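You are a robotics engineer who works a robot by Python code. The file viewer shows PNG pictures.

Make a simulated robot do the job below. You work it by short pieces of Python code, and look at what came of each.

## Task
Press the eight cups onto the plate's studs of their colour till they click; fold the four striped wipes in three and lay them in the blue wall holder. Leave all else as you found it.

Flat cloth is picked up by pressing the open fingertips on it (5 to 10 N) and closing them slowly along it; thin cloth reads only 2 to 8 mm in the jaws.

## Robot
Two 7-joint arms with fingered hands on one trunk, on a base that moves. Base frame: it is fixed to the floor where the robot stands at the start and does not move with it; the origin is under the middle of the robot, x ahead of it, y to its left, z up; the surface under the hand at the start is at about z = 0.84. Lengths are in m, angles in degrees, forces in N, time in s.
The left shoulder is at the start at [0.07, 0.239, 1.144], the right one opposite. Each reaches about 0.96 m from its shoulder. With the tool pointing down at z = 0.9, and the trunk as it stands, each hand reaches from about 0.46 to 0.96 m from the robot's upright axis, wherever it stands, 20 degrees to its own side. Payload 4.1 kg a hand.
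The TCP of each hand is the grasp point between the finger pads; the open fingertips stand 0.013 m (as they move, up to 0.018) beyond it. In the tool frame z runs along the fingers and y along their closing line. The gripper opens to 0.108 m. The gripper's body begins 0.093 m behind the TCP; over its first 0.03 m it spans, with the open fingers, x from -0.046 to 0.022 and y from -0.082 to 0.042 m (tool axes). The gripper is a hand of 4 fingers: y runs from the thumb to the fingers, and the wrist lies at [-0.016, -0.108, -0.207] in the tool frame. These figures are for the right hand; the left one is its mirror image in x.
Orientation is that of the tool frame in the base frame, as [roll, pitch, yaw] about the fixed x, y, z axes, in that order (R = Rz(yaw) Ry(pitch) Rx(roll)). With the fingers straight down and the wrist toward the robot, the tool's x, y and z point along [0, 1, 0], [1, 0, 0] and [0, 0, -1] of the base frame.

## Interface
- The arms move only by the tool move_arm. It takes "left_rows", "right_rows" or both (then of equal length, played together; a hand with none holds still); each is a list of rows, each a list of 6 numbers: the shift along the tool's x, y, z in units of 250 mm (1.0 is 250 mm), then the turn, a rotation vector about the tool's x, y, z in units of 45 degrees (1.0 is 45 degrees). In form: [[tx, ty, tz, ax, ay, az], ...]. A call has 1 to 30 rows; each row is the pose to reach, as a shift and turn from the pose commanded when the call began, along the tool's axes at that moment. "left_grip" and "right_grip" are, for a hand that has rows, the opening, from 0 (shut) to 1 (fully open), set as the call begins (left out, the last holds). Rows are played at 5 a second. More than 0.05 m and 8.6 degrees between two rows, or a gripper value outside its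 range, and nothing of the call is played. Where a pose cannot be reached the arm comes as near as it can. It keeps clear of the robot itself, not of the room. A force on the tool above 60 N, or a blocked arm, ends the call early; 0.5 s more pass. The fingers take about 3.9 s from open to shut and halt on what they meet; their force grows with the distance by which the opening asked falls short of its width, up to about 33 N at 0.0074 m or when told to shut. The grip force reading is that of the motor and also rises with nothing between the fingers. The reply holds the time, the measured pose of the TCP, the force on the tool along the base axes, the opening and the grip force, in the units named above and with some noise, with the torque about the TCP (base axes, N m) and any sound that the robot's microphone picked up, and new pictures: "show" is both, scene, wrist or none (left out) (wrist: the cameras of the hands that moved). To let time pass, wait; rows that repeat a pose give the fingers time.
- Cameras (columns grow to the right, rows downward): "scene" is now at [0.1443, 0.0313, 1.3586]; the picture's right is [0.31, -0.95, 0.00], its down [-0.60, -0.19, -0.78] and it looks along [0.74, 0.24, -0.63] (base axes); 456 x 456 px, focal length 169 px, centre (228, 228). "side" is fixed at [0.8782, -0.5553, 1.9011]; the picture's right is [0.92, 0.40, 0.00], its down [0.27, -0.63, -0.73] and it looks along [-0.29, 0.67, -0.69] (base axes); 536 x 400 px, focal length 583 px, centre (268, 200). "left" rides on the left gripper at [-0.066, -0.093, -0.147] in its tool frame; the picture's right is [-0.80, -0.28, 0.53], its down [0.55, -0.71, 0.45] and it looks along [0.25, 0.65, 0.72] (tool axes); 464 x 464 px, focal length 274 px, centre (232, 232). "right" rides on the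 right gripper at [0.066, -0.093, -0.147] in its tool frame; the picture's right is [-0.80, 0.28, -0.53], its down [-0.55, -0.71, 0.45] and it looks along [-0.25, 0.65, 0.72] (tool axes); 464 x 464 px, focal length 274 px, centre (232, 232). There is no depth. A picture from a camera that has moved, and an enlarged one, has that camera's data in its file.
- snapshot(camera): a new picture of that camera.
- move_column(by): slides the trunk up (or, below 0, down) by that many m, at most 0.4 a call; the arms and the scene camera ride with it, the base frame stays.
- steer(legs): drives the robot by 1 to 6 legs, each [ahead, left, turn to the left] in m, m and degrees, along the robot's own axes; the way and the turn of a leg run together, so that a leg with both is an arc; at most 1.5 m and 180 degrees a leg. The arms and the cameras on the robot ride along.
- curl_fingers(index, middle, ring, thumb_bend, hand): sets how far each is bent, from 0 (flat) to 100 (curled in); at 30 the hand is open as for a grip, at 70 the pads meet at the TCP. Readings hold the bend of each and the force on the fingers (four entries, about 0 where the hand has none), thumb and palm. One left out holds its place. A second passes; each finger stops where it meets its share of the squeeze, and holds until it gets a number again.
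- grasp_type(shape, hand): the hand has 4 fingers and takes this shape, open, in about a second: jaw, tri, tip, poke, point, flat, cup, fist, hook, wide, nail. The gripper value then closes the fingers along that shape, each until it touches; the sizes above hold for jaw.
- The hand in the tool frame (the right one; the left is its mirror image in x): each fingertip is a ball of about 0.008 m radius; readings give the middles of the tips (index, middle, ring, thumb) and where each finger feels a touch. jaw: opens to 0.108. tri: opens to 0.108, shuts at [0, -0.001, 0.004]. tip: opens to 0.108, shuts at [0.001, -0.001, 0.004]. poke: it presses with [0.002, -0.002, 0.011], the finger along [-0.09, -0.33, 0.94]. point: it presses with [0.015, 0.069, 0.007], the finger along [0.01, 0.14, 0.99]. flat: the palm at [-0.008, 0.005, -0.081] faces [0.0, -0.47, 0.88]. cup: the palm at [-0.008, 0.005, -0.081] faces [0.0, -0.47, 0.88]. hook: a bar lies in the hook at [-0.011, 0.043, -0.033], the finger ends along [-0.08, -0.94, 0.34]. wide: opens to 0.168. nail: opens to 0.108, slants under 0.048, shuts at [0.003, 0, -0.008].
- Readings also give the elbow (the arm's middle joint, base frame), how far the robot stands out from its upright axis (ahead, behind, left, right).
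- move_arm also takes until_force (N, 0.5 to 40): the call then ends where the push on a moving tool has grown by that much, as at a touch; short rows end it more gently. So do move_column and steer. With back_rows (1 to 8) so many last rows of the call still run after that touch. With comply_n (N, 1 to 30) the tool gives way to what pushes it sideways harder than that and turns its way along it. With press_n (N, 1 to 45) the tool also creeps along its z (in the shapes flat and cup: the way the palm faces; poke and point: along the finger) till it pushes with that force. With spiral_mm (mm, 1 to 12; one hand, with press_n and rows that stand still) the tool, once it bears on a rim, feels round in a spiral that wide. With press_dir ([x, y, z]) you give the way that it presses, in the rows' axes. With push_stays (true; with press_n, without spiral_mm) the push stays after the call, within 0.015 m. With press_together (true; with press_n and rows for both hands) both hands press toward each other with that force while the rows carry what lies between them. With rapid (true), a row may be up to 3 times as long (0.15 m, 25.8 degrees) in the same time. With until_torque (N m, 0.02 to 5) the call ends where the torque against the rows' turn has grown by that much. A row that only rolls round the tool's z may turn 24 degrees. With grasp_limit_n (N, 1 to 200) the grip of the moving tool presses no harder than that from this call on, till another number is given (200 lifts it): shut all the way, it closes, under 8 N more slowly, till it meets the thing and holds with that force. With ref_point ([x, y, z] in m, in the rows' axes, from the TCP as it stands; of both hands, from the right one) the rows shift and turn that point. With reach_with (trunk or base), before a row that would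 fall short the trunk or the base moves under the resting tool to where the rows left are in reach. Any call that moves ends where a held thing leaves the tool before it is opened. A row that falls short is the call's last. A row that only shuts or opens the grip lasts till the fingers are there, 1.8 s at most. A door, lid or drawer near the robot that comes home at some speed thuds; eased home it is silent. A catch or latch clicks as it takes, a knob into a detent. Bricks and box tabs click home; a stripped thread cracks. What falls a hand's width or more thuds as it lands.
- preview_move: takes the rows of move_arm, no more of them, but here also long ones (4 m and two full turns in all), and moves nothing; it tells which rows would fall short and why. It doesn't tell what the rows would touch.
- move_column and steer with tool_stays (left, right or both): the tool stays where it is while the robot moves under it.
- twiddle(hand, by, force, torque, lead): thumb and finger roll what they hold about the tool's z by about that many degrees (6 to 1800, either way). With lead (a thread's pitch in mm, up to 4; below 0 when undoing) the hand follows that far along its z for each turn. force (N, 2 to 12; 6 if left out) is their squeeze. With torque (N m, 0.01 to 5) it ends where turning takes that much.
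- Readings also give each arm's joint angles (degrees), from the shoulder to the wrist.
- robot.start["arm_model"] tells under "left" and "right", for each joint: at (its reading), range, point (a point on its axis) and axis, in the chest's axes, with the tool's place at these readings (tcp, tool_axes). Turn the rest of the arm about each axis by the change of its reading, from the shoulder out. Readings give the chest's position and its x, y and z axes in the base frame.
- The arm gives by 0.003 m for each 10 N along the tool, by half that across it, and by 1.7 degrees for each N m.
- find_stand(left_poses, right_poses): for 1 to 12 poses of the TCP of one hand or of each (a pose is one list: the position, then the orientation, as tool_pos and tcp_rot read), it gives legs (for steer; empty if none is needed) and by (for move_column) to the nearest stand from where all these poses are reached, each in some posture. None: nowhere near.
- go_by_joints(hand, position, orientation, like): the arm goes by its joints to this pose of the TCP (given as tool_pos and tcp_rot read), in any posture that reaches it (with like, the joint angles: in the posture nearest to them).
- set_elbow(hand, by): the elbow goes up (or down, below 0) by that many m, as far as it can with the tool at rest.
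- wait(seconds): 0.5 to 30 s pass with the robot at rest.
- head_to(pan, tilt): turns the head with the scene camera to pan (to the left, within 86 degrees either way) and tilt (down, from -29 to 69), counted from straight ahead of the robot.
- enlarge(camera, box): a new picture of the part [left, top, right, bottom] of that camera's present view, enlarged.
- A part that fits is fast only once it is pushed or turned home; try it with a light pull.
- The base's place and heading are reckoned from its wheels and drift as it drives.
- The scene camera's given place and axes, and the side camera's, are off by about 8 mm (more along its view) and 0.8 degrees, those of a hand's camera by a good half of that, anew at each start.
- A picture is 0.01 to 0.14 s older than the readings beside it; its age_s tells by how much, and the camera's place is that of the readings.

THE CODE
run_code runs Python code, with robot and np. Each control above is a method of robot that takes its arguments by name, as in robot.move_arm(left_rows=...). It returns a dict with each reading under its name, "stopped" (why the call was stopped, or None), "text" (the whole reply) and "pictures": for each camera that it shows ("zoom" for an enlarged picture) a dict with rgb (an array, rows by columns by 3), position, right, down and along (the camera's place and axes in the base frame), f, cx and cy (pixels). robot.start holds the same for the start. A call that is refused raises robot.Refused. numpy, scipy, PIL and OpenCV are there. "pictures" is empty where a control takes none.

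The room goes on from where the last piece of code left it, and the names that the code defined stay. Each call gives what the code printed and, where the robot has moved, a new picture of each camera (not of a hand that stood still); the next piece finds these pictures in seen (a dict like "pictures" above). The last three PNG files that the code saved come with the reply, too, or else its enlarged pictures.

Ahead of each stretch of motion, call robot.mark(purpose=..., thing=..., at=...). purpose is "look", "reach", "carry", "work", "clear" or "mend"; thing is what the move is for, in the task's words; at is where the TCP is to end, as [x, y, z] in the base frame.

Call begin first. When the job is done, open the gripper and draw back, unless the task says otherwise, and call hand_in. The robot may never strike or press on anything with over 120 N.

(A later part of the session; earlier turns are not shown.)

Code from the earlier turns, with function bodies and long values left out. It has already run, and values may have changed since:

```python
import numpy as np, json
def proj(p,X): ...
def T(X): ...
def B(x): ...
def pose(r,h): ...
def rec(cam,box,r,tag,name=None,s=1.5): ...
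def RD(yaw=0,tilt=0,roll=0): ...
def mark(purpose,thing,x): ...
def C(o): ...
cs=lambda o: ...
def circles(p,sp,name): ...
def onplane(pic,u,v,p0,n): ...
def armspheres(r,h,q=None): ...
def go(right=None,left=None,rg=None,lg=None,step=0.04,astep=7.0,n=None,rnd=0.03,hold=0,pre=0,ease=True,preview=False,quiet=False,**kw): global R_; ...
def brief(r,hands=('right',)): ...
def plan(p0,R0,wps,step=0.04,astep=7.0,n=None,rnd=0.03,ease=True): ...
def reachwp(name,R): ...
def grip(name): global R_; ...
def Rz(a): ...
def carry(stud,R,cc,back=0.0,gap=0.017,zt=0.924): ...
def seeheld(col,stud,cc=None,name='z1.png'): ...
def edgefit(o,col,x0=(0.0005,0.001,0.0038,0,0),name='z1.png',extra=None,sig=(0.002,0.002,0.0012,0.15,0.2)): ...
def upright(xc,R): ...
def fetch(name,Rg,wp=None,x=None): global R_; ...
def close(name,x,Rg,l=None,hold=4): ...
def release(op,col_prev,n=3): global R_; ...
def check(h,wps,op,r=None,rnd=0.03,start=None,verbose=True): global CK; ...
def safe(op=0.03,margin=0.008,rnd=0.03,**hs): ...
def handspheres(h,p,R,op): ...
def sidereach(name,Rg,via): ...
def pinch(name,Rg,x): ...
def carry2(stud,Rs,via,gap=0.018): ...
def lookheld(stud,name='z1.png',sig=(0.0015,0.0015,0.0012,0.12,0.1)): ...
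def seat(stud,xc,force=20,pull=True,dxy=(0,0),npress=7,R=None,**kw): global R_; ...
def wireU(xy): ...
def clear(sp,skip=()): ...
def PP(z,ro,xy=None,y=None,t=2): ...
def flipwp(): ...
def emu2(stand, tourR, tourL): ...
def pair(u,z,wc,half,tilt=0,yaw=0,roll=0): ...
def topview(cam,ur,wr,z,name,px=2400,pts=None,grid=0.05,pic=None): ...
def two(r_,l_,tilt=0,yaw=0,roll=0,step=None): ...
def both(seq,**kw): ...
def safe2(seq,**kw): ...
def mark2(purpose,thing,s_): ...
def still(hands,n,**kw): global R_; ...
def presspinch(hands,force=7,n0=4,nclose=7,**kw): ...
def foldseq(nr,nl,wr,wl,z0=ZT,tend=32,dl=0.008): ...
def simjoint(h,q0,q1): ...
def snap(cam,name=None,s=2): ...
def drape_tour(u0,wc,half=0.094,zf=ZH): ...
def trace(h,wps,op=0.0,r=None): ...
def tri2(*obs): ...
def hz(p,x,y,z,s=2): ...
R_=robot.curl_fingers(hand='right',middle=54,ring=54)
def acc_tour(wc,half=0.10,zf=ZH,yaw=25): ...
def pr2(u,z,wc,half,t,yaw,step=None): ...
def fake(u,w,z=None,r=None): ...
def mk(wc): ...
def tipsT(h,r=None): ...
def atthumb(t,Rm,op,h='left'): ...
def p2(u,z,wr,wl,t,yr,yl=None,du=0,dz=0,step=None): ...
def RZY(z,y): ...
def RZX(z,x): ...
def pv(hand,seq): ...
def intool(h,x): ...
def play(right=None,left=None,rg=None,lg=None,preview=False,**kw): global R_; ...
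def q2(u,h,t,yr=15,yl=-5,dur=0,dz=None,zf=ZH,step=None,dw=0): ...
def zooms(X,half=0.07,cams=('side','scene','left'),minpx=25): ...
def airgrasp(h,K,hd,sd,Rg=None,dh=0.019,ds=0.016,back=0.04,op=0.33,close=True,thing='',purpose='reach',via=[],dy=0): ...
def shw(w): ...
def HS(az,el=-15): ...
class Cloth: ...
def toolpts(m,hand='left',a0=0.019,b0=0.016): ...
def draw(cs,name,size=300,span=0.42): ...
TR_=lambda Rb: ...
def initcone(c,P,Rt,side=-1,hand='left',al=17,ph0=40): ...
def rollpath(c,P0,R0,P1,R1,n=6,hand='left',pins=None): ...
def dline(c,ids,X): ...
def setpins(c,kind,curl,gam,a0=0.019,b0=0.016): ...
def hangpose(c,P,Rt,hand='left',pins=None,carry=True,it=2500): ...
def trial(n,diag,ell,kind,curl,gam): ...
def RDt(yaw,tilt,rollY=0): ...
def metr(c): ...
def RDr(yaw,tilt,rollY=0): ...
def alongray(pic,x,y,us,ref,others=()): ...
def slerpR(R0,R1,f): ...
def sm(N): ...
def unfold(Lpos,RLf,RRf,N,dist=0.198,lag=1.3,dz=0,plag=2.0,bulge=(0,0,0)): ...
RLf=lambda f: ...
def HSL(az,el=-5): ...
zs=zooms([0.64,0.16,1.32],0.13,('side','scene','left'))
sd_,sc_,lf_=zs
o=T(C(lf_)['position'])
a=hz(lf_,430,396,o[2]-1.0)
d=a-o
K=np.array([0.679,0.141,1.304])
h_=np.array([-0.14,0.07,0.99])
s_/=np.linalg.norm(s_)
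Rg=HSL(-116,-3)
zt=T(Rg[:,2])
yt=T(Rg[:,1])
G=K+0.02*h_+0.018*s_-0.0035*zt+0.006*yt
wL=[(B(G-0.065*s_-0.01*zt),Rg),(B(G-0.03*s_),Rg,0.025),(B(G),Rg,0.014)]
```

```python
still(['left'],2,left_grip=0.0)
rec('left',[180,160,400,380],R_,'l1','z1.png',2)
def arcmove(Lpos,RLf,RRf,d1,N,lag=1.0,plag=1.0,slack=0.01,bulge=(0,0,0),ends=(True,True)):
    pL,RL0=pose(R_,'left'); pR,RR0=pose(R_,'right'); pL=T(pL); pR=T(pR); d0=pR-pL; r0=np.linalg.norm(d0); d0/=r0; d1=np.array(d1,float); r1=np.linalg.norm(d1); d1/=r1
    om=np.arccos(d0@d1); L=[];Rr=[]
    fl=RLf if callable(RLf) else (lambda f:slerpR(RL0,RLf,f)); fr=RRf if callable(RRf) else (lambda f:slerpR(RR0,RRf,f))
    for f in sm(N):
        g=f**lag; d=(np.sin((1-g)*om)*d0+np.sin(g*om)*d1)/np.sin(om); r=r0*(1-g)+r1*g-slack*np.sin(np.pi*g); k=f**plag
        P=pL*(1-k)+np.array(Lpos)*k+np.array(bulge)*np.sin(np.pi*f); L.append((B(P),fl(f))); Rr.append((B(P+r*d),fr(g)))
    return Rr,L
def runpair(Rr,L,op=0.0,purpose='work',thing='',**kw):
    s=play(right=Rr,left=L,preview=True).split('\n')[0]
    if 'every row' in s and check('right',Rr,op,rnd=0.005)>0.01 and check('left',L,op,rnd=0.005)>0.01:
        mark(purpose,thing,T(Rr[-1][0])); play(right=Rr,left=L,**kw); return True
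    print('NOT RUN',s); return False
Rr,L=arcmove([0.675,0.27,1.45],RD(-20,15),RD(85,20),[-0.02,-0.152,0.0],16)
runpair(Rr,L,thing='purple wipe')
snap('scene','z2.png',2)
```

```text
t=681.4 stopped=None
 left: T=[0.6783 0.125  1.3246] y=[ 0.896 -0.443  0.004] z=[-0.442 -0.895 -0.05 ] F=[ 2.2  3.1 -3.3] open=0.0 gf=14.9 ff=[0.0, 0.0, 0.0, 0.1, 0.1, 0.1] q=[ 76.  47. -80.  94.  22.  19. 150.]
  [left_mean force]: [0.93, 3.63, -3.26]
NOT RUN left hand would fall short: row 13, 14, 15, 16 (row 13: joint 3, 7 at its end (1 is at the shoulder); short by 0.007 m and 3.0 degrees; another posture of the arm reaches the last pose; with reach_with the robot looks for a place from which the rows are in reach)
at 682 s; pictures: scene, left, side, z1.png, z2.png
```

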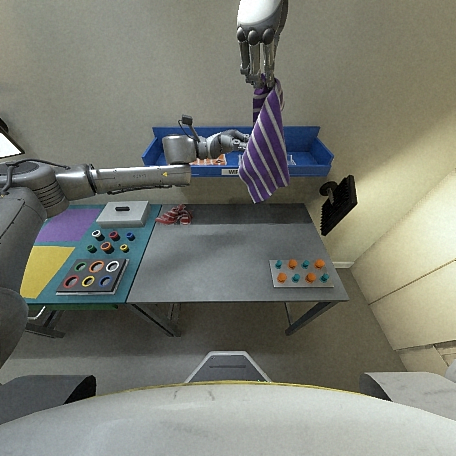

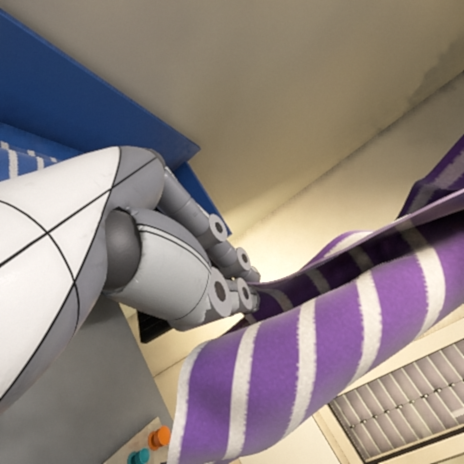

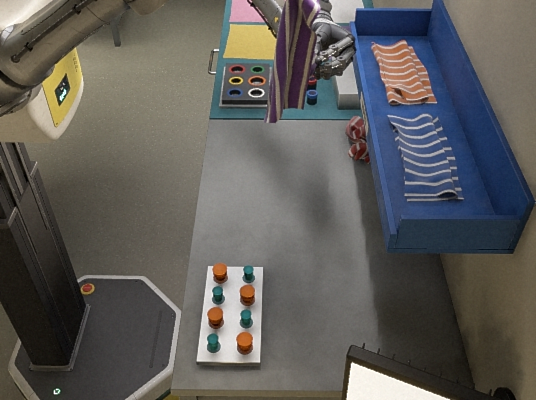

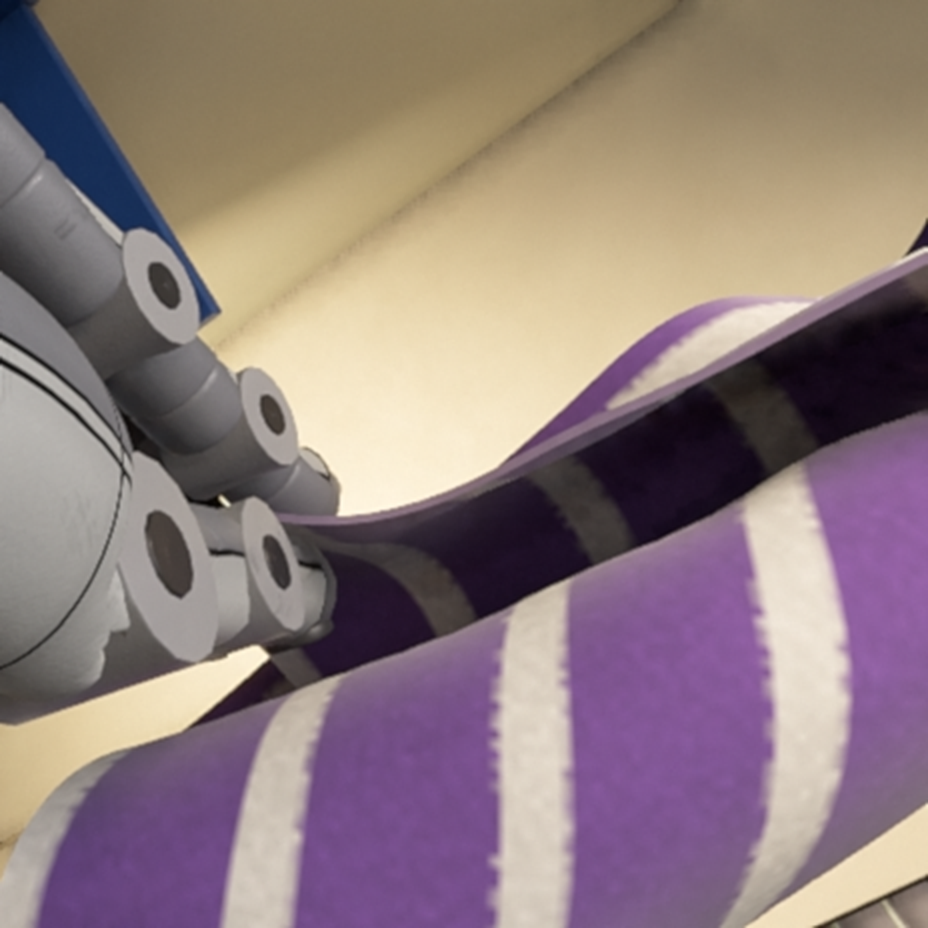

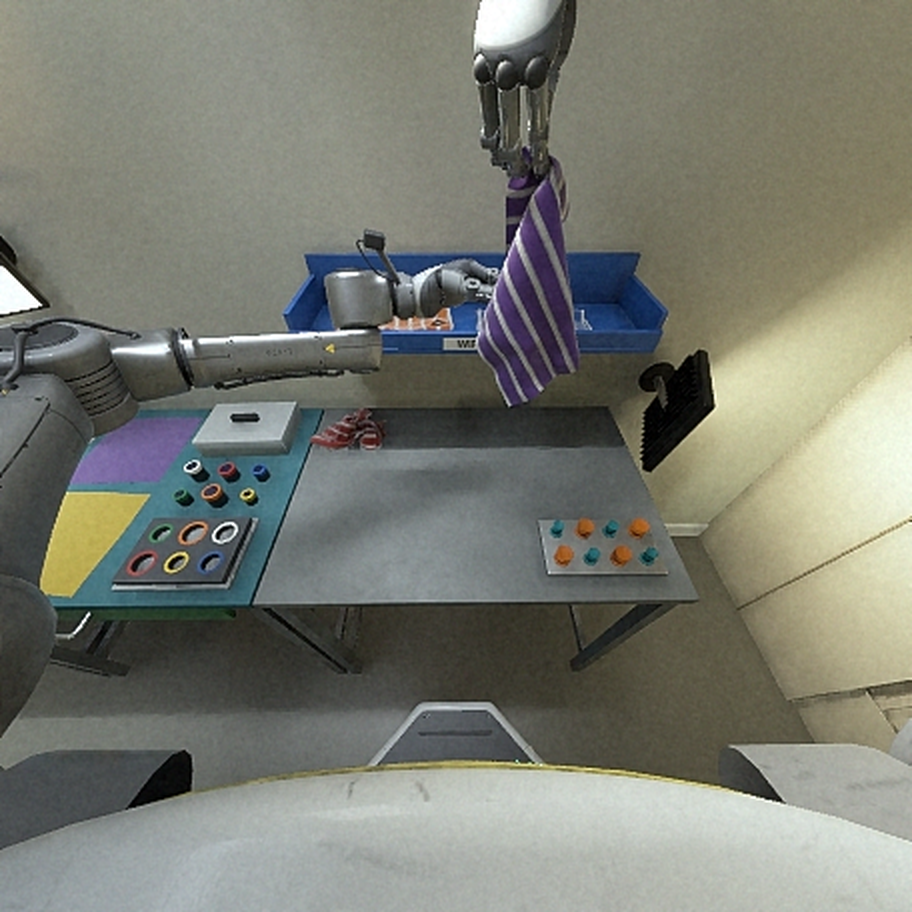

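```python
def viaR(Rs,fs):
    def f(t):
        i=min(np.searchsorted(fs,t,side='left'),len(fs)-1); i=max(i,1); return slerpR(Rs[i-1],Rs[i],(t-fs[i-1])/(fs[i]-fs[i-1]))
    return f
RL0=pose(R_,'left')[1]
for az,el,fm in ((-85,-15,0.3),(-75,-20,0.35),(-70,-10,0.38)):
    Rr,L=arcmove([0.675,0.27,1.45],viaR([RL0,HSL(az,el),RD(-15,15)],[0,fm,1]),RD(85,20),[-0.02,-0.152,0.0],19)
    s=play(right=Rr,left=L,preview=True); print(az,el,s[:260]); check('left',L,0,rnd=0.005)
```

```text
-85 -15 every row is in reach
left fingertips at the last pose, as now bent (base frame): [[0.522, 0.503, 1.448], [0.52, 0.52, 1.446], [0.514, 0.537, 1.451], [0.509, 0.508, 1.444]]
right fingertips at the last pose, as now bent (base frame): [[0.546, 0.364, 1.447], [0
left arm (0.1294, 'holder lip', [0.678, 0.133, 1.331]) hand (0.0996, 'holder lip', [0.678, 0.133, 1.331]) ikerr 0.0 q [ 136.   60. -110.  115.   79.  -48.   78.]
-75 -20 every row is in reach
left fingertips at the last pose, as now bent (base frame): [[0.522, 0.503, 1.448], [0.52, 0.52, 1.446], [0.514, 0.537, 1.451], [0.509, 0.508, 1.444]]
right fingertips at the last pose, as now bent (base frame): [[0.546, 0.364, 1.447], [0
left arm (0.1298, 'holder lip', [0.678, 0.132, 1.33]) hand (0.0992, 'holder lip', [0.678, 0.132, 1.33]) ikerr 0.0 q [128.  62. -98. 115.  77. -56.  76.]
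-70 -10 every row is in reach
left fingertips at the last pose, as now bent (base frame): [[0.522, 0.503, 1.448], [0.52, 0.52, 1.446], [0.514, 0.537, 1.451], [0.509, 0.508, 1.444]]
right fingertips at the last pose, as now bent (base frame): [[0.546, 0.364, 1.447], [0
left arm (0.1288, 'holder lip', [0.678, 0.132, 1.331]) hand (0.0979, 'holder lip', [0.678, 0.132, 1.331]) ikerr 0.0 q [118.  62. -85. 115.  74. -65.  74.]
at 682 s; pictures: scene, side
```

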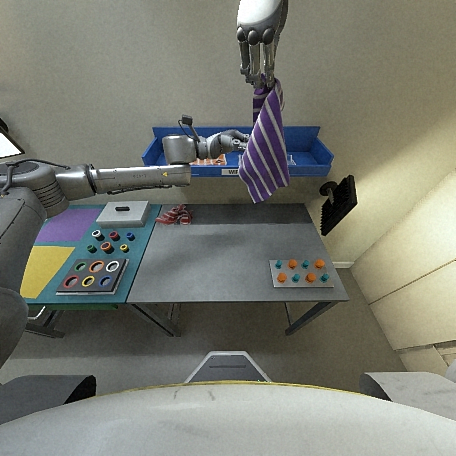

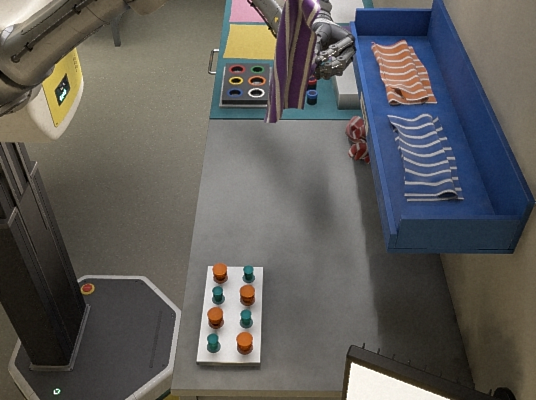

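```python
Rr,L=arcmove([0.675,0.27,1.45],viaR([RL0,HSL(-85,-15),RD(-15,15)],[0,0.3,1]),RD(85,20),[-0.02,-0.152,0.0],18)
runpair(Rr,L,thing='purple wipe')
rec('scene',[170,70,310,210],R_,'s','z1.png',2);
```

```text
right arm (0.2658, 'wall', [0.637, 0.097, 1.484]) hand (0.2586, 'holder lip', [0.655, 0.118, 1.45]) ikerr 0.0 q [111.  65. -79.  86. 153. -60. -43.]
left arm (0.1293, 'holder lip', [0.678, 0.132, 1.331]) hand (0.0996, 'holder lip', [0.678, 0.132, 1.331]) ikerr 0.0 q [ 137.   60. -110.  115.   79.  -48.   78.]
t=686.7 stopped=None
 right: T=[0.6549 0.1182 1.4505] y=[0.084 0.937 0.339] z=[ 0.028  0.338 -0.941] F=[-0.2  0.1 -0.1] open=0.0 gf=15.0 ff=[0.1, 0.1, 0.1, 0.0, 0.0, 0.0] q=[103.  65. -66.  88. 144. -63. -36.]
 left: T=[0.6752 0.2693 1.4504] y=[ 0.934 -0.248  0.257] z=[ 0.25  -0.061 -0.966] F=[-1.2  0.8  0.4] open=0.0 gf=15.1 ff=[0.0, 0.0, 0.0, 0.0, 0.1, 0.1] q=[ 130.   62. -100.  116.   77.  -56.   77.]
at 687 s; pictures: scene, right, left, side, z1.png
```

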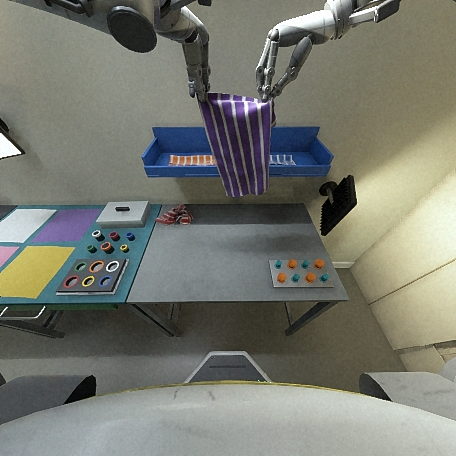

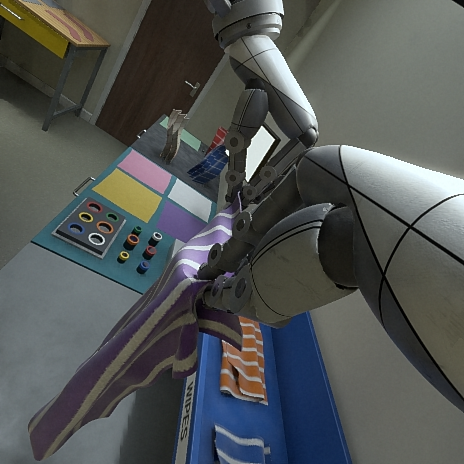

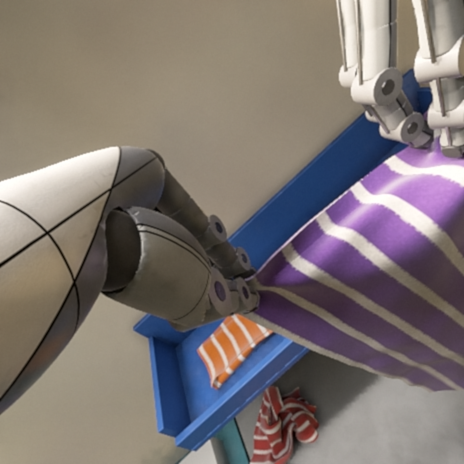

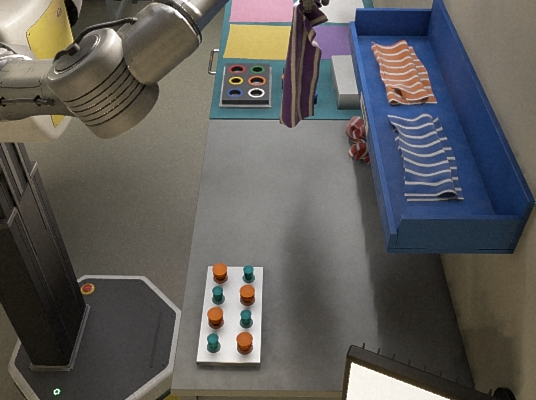

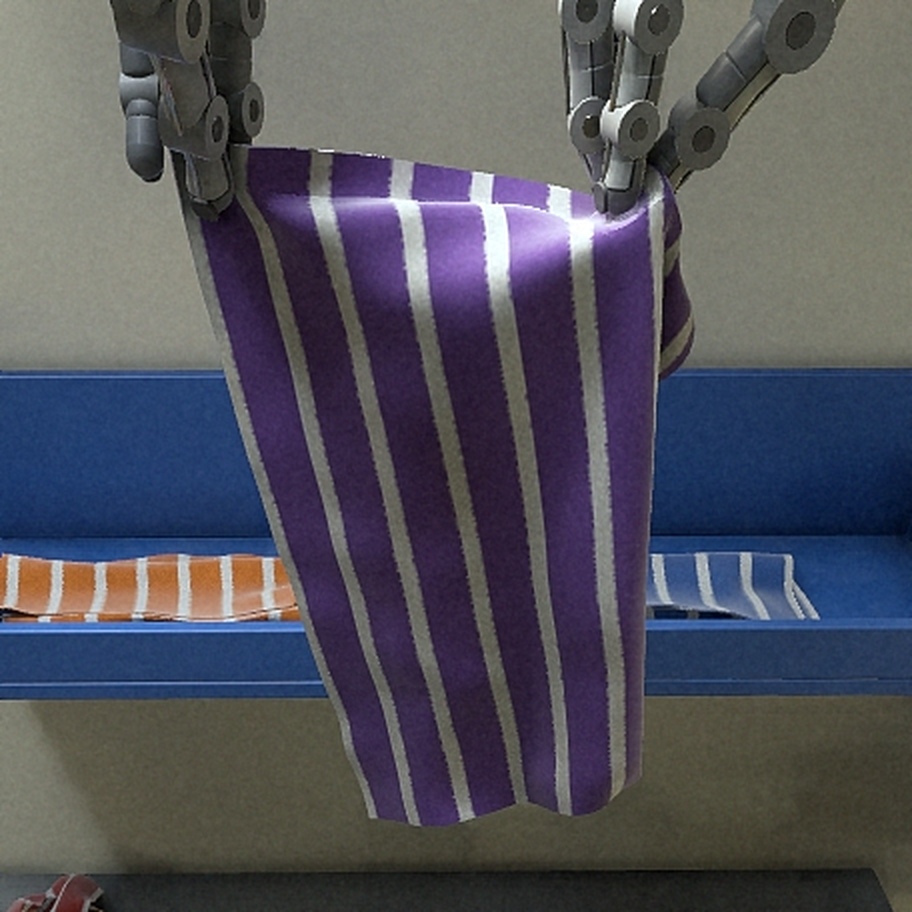

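```python
RLf=lambda f:RD(-15-157*f,np.interp(-15-157*f,[-172,-125,-80,-15],[-32,-21,0,15]))
Rr,L=arcmove([0.695,0.31,1.52],RLf,RD(52,62),[-0.045,-0.065,-0.128],23,lag=1.2,plag=1.0,slack=0.008,bulge=(-0.015,0.01,0))
runpair(Rr,L,thing='purple wipe')
zs=zooms([0.68,0.29,1.35],0.2,('side','scene','right'))
```

```text
right arm (0.27, 'holder lip', [0.65, 0.245, 1.392]) hand (0.2146, 'holder lip', [0.65, 0.245, 1.392]) ikerr 0.0 q [ 115.   61. -103.  127.  153.   42.  -39.]
left arm (0.231, 'wall', [0.675, 0.305, 1.495]) hand (0.2555, 'wall', [0.673, 0.304, 1.493]) ikerr 0.0 q [ 130.   35.  -93.   50.  135. -112. -125.]
t=692.3 stopped=None
 right: T=[0.6508 0.2458 1.395 ] y=[0.276 0.364 0.889] z=[ 0.547  0.701 -0.457] F=[3.4 1.5 5.8] open=0.0 gf=15.3 ff=[0.0, 0.1, 0.0, 0.0, 0.0, 0.1] q=[ 121.   60. -110.  128.  149.   46.  -32.]
 left: T=[0.6956 0.3088 1.5186] y=[-0.842 -0.12  -0.525] z=[ 0.521  0.07  -0.851] F=[-2.4 -1.4 -5.2] open=0.0 gf=15.4 ff=[0.0, 0.0, 0.0, 0.0, 0.1, 0.1] q=[ 127.   36.  -84.   52.  129. -115. -121.]
at 694 s; pictures: scene, right, left, side, z1.png, z2.png, z3.png
```

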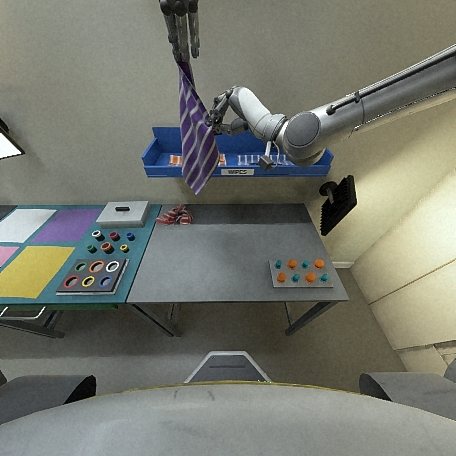

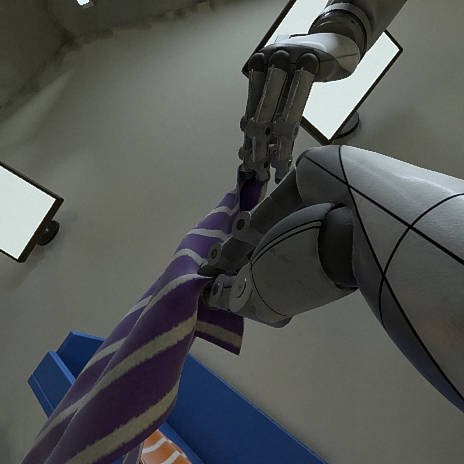

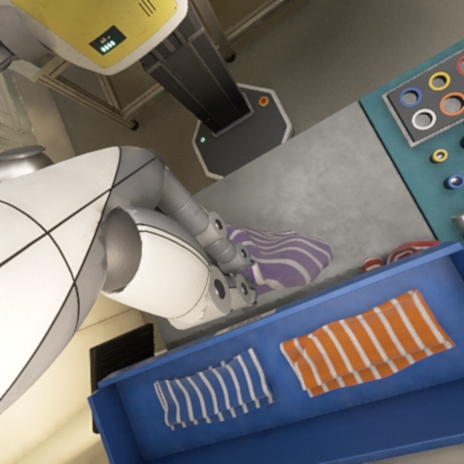

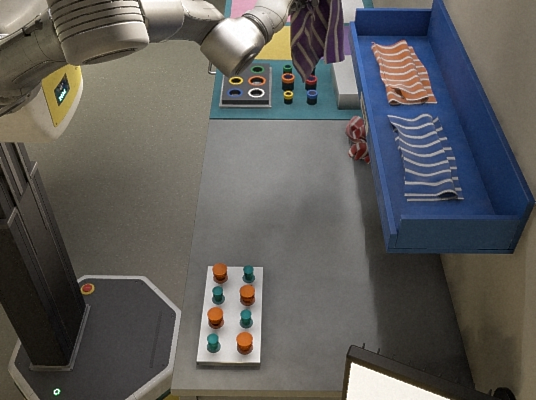

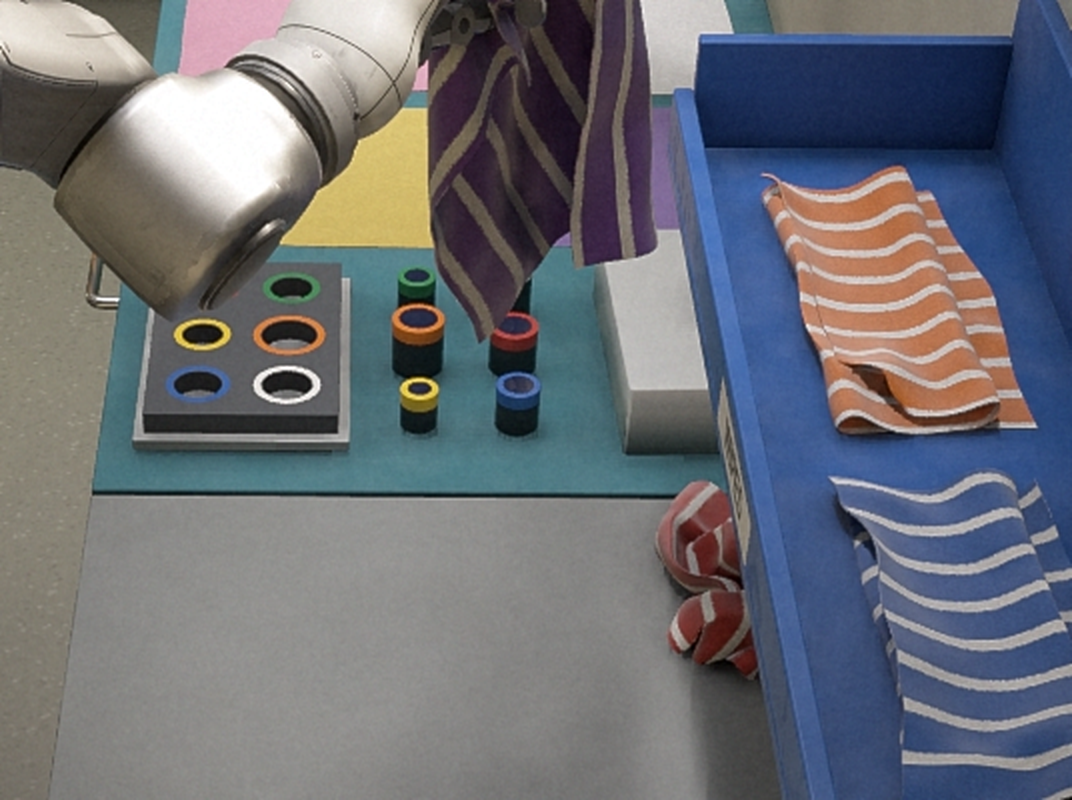

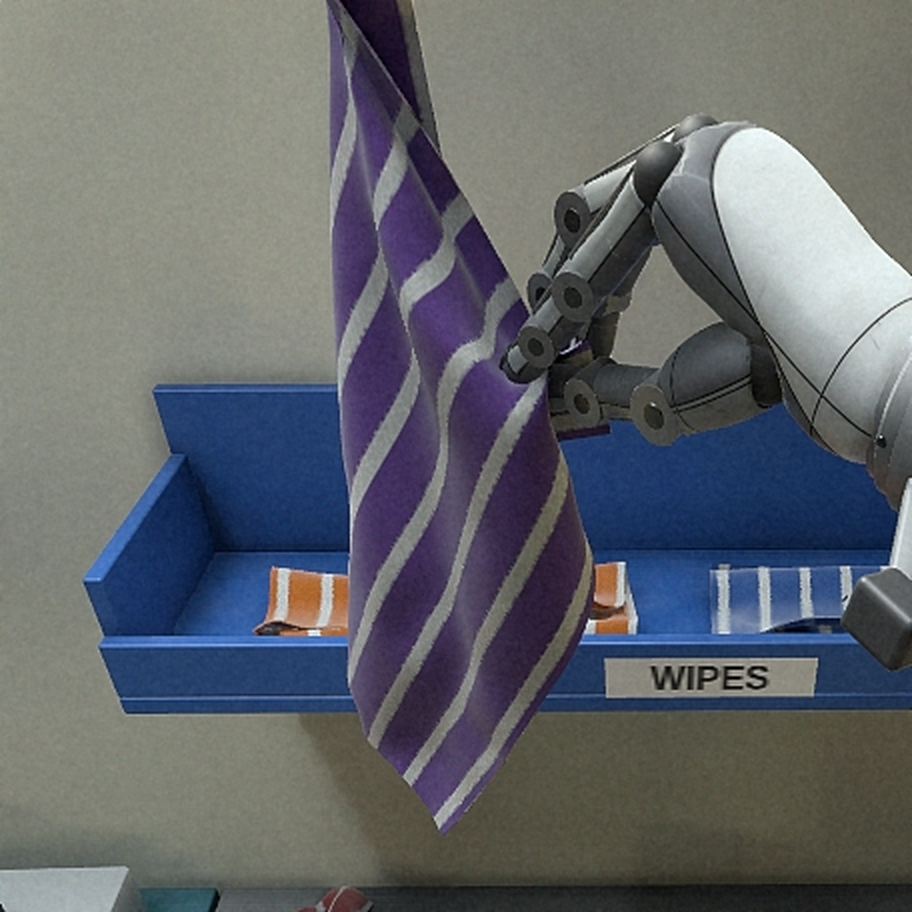

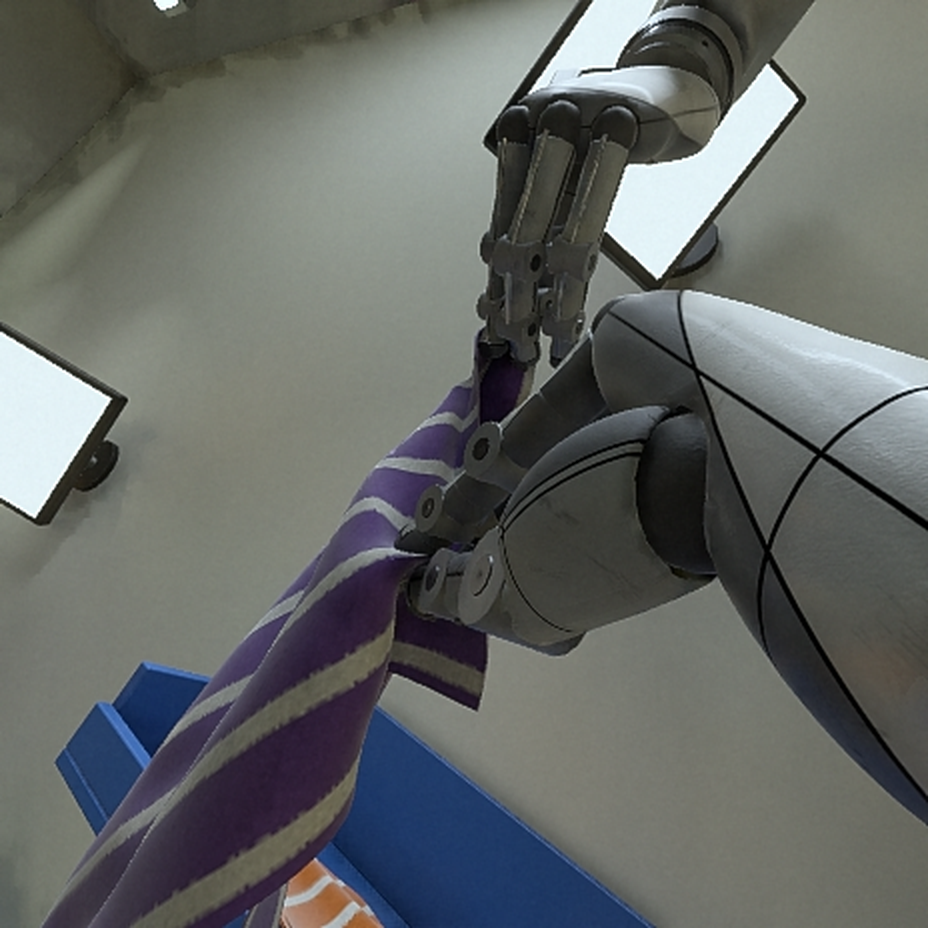

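```python
pR,RR=pose(R_,'right'); P0=T(pR); zt=T(RR[:,2])
wR=[(B(P0+[0.002,0.003,0.006]),RR,0.004),(B(P0-0.05*zt+[0,0,-0.012]),RR)]
mark('clear','purple wipe',T(wR[-1][0])); go(right=wR,rg=0.3,step=0.025,rnd=0.003,pre=1)
```

```text
t=697.1 stopped=None
 right: T=[0.6235 0.2099 1.4033] y=[0.287 0.368 0.885] z=[ 0.545  0.697 -0.466] F=[ 1.3 -2.8  1.5] open=0.0352 gf=0.0 ff=[0.0, 0.1, 0.0, 0.0, 0.1, 0.0] q=[ 123.   67. -111.  134.  149.   44.  -33.]
at 697 s; pictures: scene, right, side
```

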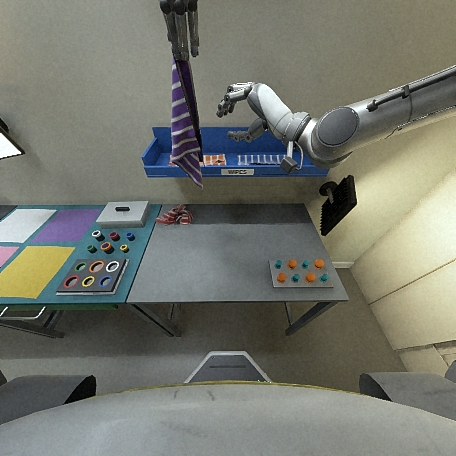

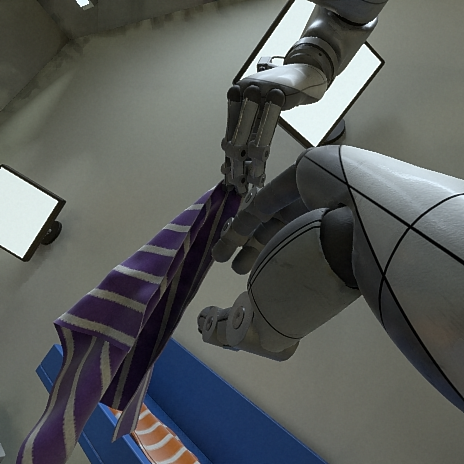

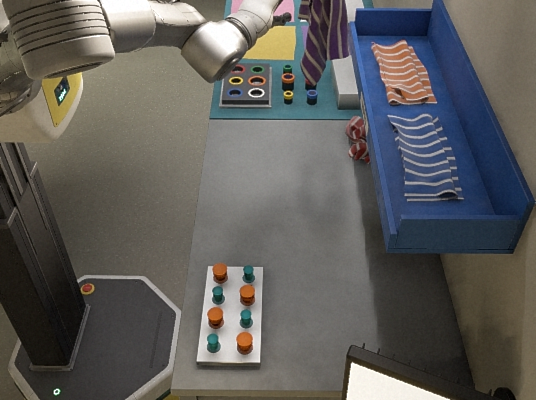

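```python
zs=zooms([0.68,0.28,1.32],0.13,('side','scene','right'))
```

```text
at 702 s; pictures: z1.png, z2.png, z3.png
```

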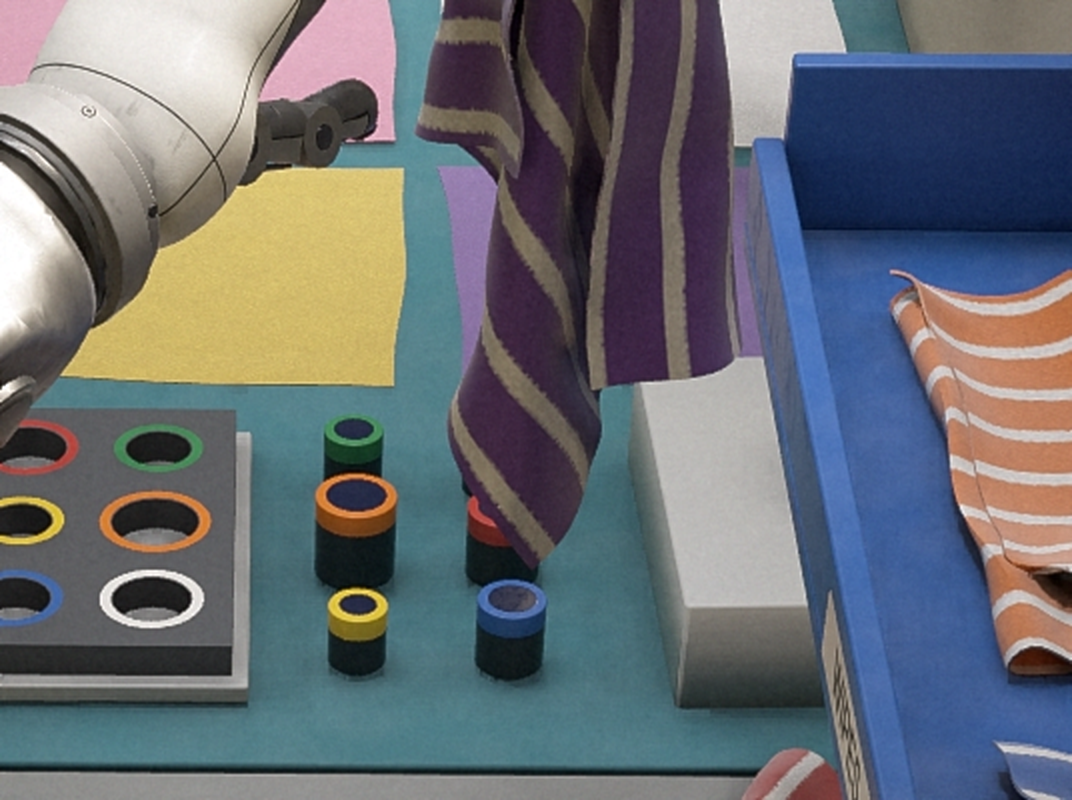

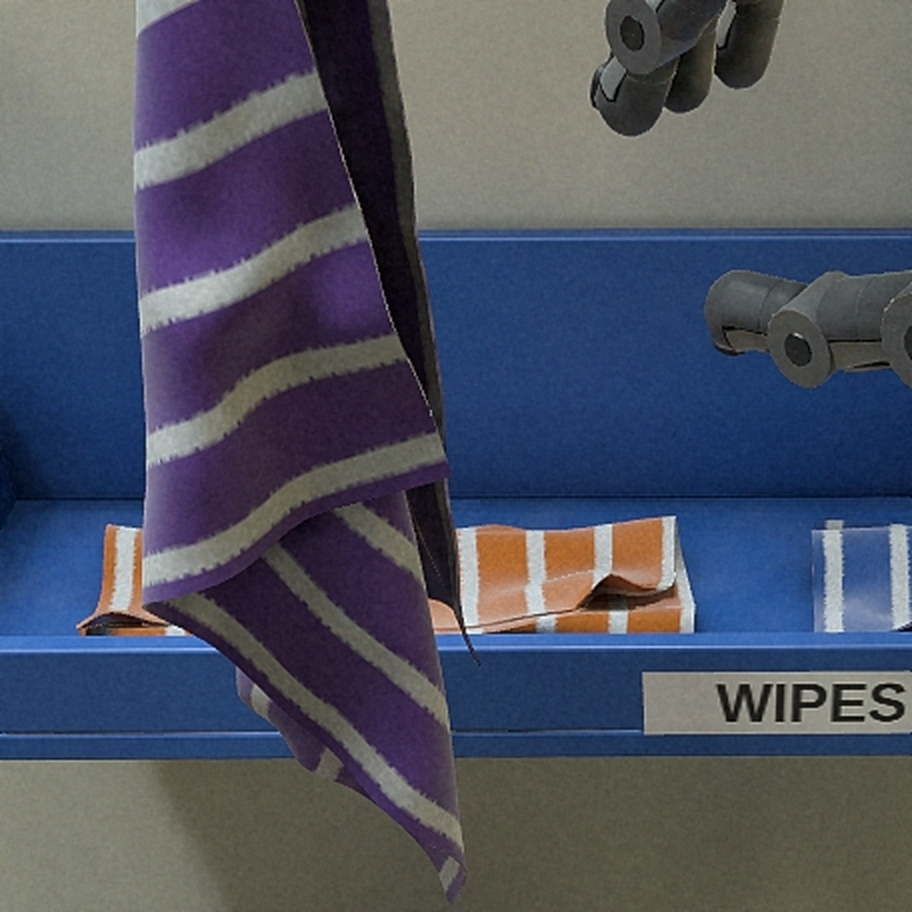

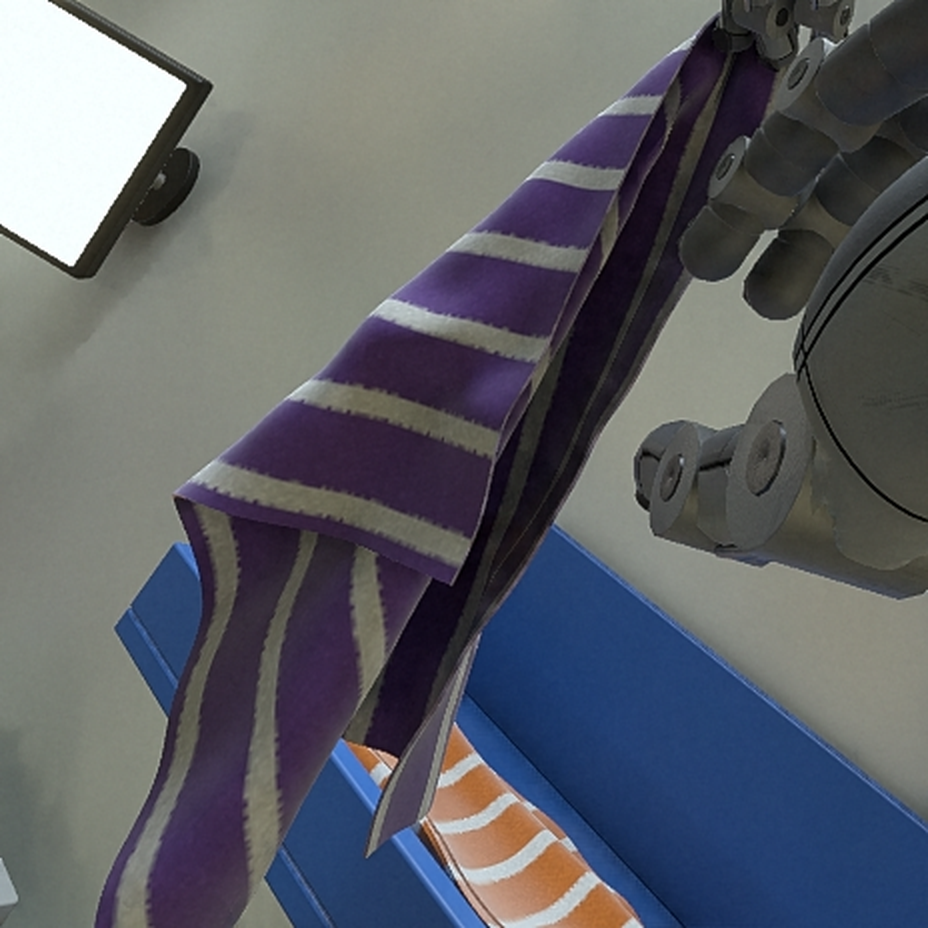

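```python
sd_,sc_,rc_=zs
K,e=tri2((sd_,515,178,2),(sc_,447,478,2),(rc_,452,584,2)); print('corner',K,e)
print('hem1',tri2((sc_,402,347,2),(rc_,497,443,2)))
print('hem2',tri2((sc_,362,222,2),(rc_,543,350,2)))
print('flap mid',tri2((sc_,305,520,2),(sd_,420,138,2),(rc_,305,530,2)))
print('flap fold',tri2((sc_,143,607,2),(rc_,174,496,2)))
print('inner fold',tri2((sc_,418,570,2),(rc_,385,665,2)),tri2((sc_,443,715,2),(rc_,270,865,2)))
print('S corner',tri2((sd_,591,390,2),(sc_,480,666,2),(rc_,367,857,2)))
print('side edge',tri2((sd_,603,190,2),(sc_,440,440,2)),tri2((sd_,622,50,2),(sc_,420,270,2)))
print('inner stripe 2',tri2((sd_,512,200,2),(sc_,345,512,2),(rc_,365,552,2)),tri2((sd_,565,300,2),(sc_,415,570,2)))
print('inner stripe 3',tri2((sd_,565,150,2),(sc_,395,410,2)))
```

```text
corner [0.674 0.282 1.319] [0.0019, 0.0015, 0.0025]
hem1 (array([0.672, 0.291, 1.355]), [0.0006, 0.0006])
hem2 (array([0.675, 0.298, 1.384]), [0.0003, 0.0003])
flap mid (array([0.646, 0.317, 1.316]), [0.0043, 0.0036, 0.0064])
flap fold (array([0.651, 0.372, 1.291]), [0.0006, 0.0006])
inner fold (array([0.689, 0.297, 1.285]), [0.0009, 0.0009]) (array([0.691, 0.295, 1.231]), [0.0018, 0.0018])
S corner (array([0.704, 0.281, 1.243]), [0.0015, 0.0022, 0.0032])
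side edge (array([0.703, 0.288, 1.316]), [0.0012, 0.0012]) (array([0.705, 0.289, 1.362]), [0.0001, 0.0001])
inner stripe 2 (array([0.675, 0.313, 1.305]), [0.0067, 0.0031, 0.0037]) (array([0.695, 0.297, 1.275]), [0.0055, 0.0055])
inner stripe 3 (array([0.691, 0.297, 1.327]), [0.0033, 0.0033])
at 702 s; pictures: none, as the robot has not moved
```

```python
h_=np.array([-0.02,0.24,0.97]); s_=np.array([-0.57,0.81,-0.14]); s_-=h_*(s_@h_); s_/=np.linalg.norm(s_)
Rg=HS(110,-12); zt=T(Rg[:,2]); yt=T(Rg[:,1])
G=K+0.019*h_+0.019*s_-0.0035*zt-0.011*yt; print(G)
R0=pose(R_,'right')[1]
tail=[(B(G-0.045*s_-0.015*zt),Rg),(B(G-0.03*s_),Rg,0.025),(B(G),Rg,0.014)]
for nm,via in (('direct',[]),('a',[(B([0.65,0.20,1.37]),RD(50,25))]),('b',[(B([0.65,0.19,1.36]),HS(75,-35))]),('c',[(B([0.65,0.19,1.37]),RD(30,30))])):
    w=via+tail
    try: print(nm,len(plan(*pose(R_,'right'),w,0.035,7.5,None,0.02)),go(right=w,preview=True,step=0.035,astep=7.5,rnd=0.02)[:200]); check('right',w,0.028)
    except Exception as e: print(nm,e)
```

```text
[0.6536 0.2947 1.3342]
direct 16 every row is in reach
right arm (0.1601, 'holder lip', [0.675, 0.262, 1.343]) hand (0.1177, 'holder lip', [0.675, 0.262, 1.343]) ikerr 0.0 q [ 94.  54. -83. 104. 161.  -5.  24.]
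a 21 every row is in reach
right arm (0.1602, 'holder lip', [0.675, 0.263, 1.342]) hand (0.1177, 'holder lip', [0.675, 0.263, 1.342]) ikerr 0.0 q [ 95.  54. -83. 104. 162.  -5.  22.]
b 21 right hand would fall short: row 8, 9, 10, 11 (row 8: joint 3, 5 at its end (1 is at the shoulder); short by 0.004 m and 8.0 degrees; another posture of the arm reaches the last pose; with reach_with 
right arm (0.1631, 'holder lip', [0.675, 0.262, 1.342]) hand (0.1177, 'holder lip', [0.675, 0.262, 1.342]) ikerr 0.004 q [ 112.   51. -115.  111.  101.   24.   89.]
c 21 right hand would fall short: row 5, 6 (row 5: joint 3, 5 at its end (1 is at the shoulder); short by 0.003 m and 5.0 degrees; another posture of the arm reaches the last pose; with reach_with the robo
right arm (0.1603, 'holder lip', [0.674, 0.264, 1.342]) hand (0.1177, 'holder lip', [0.674, 0.264, 1.342]) ikerr 0.0038 q [ 94.  54. -82. 105. 158.  -5.  26.]
at 702 s; pictures: scene, side
```

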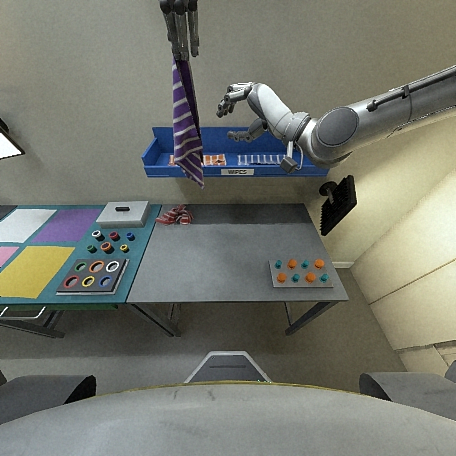

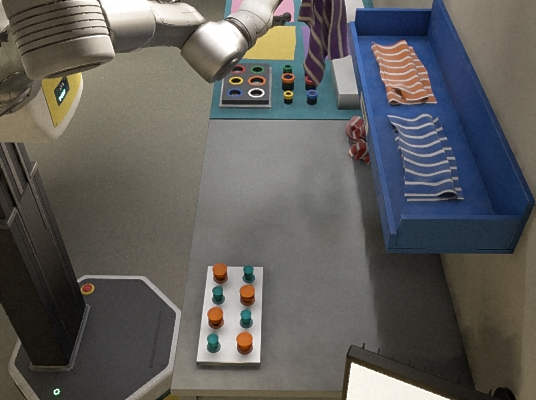

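```python
mark('reach','purple wipe',G); go(right=tail,rnd=0.012,step=0.03,astep=7.0,rg=0.25)
rec('right',[64,160,284,380],R_,'l1','z1.png',2); rec('scene',[160,120,230,190],R_,'s','z2.png',2)
print(intool('right',K))
```

```text
t=706.2 stopped=None
 right: T=[0.6531 0.2952 1.3345] y=[0.94  0.342 0.   ] z=[-0.335  0.919 -0.208] F=[-0.1 -1.8 -0.3] open=0.0268 gf=0.0 ff=[0.0, 0.1, 0.1, 0.0, 0.1, 0.0] q=[ 94.  55. -83. 109. 141.  -1.  43.]
[-0.0192  0.0151 -0.0159]
at 707 s; pictures: scene, right, side, z1.png, z2.png
```

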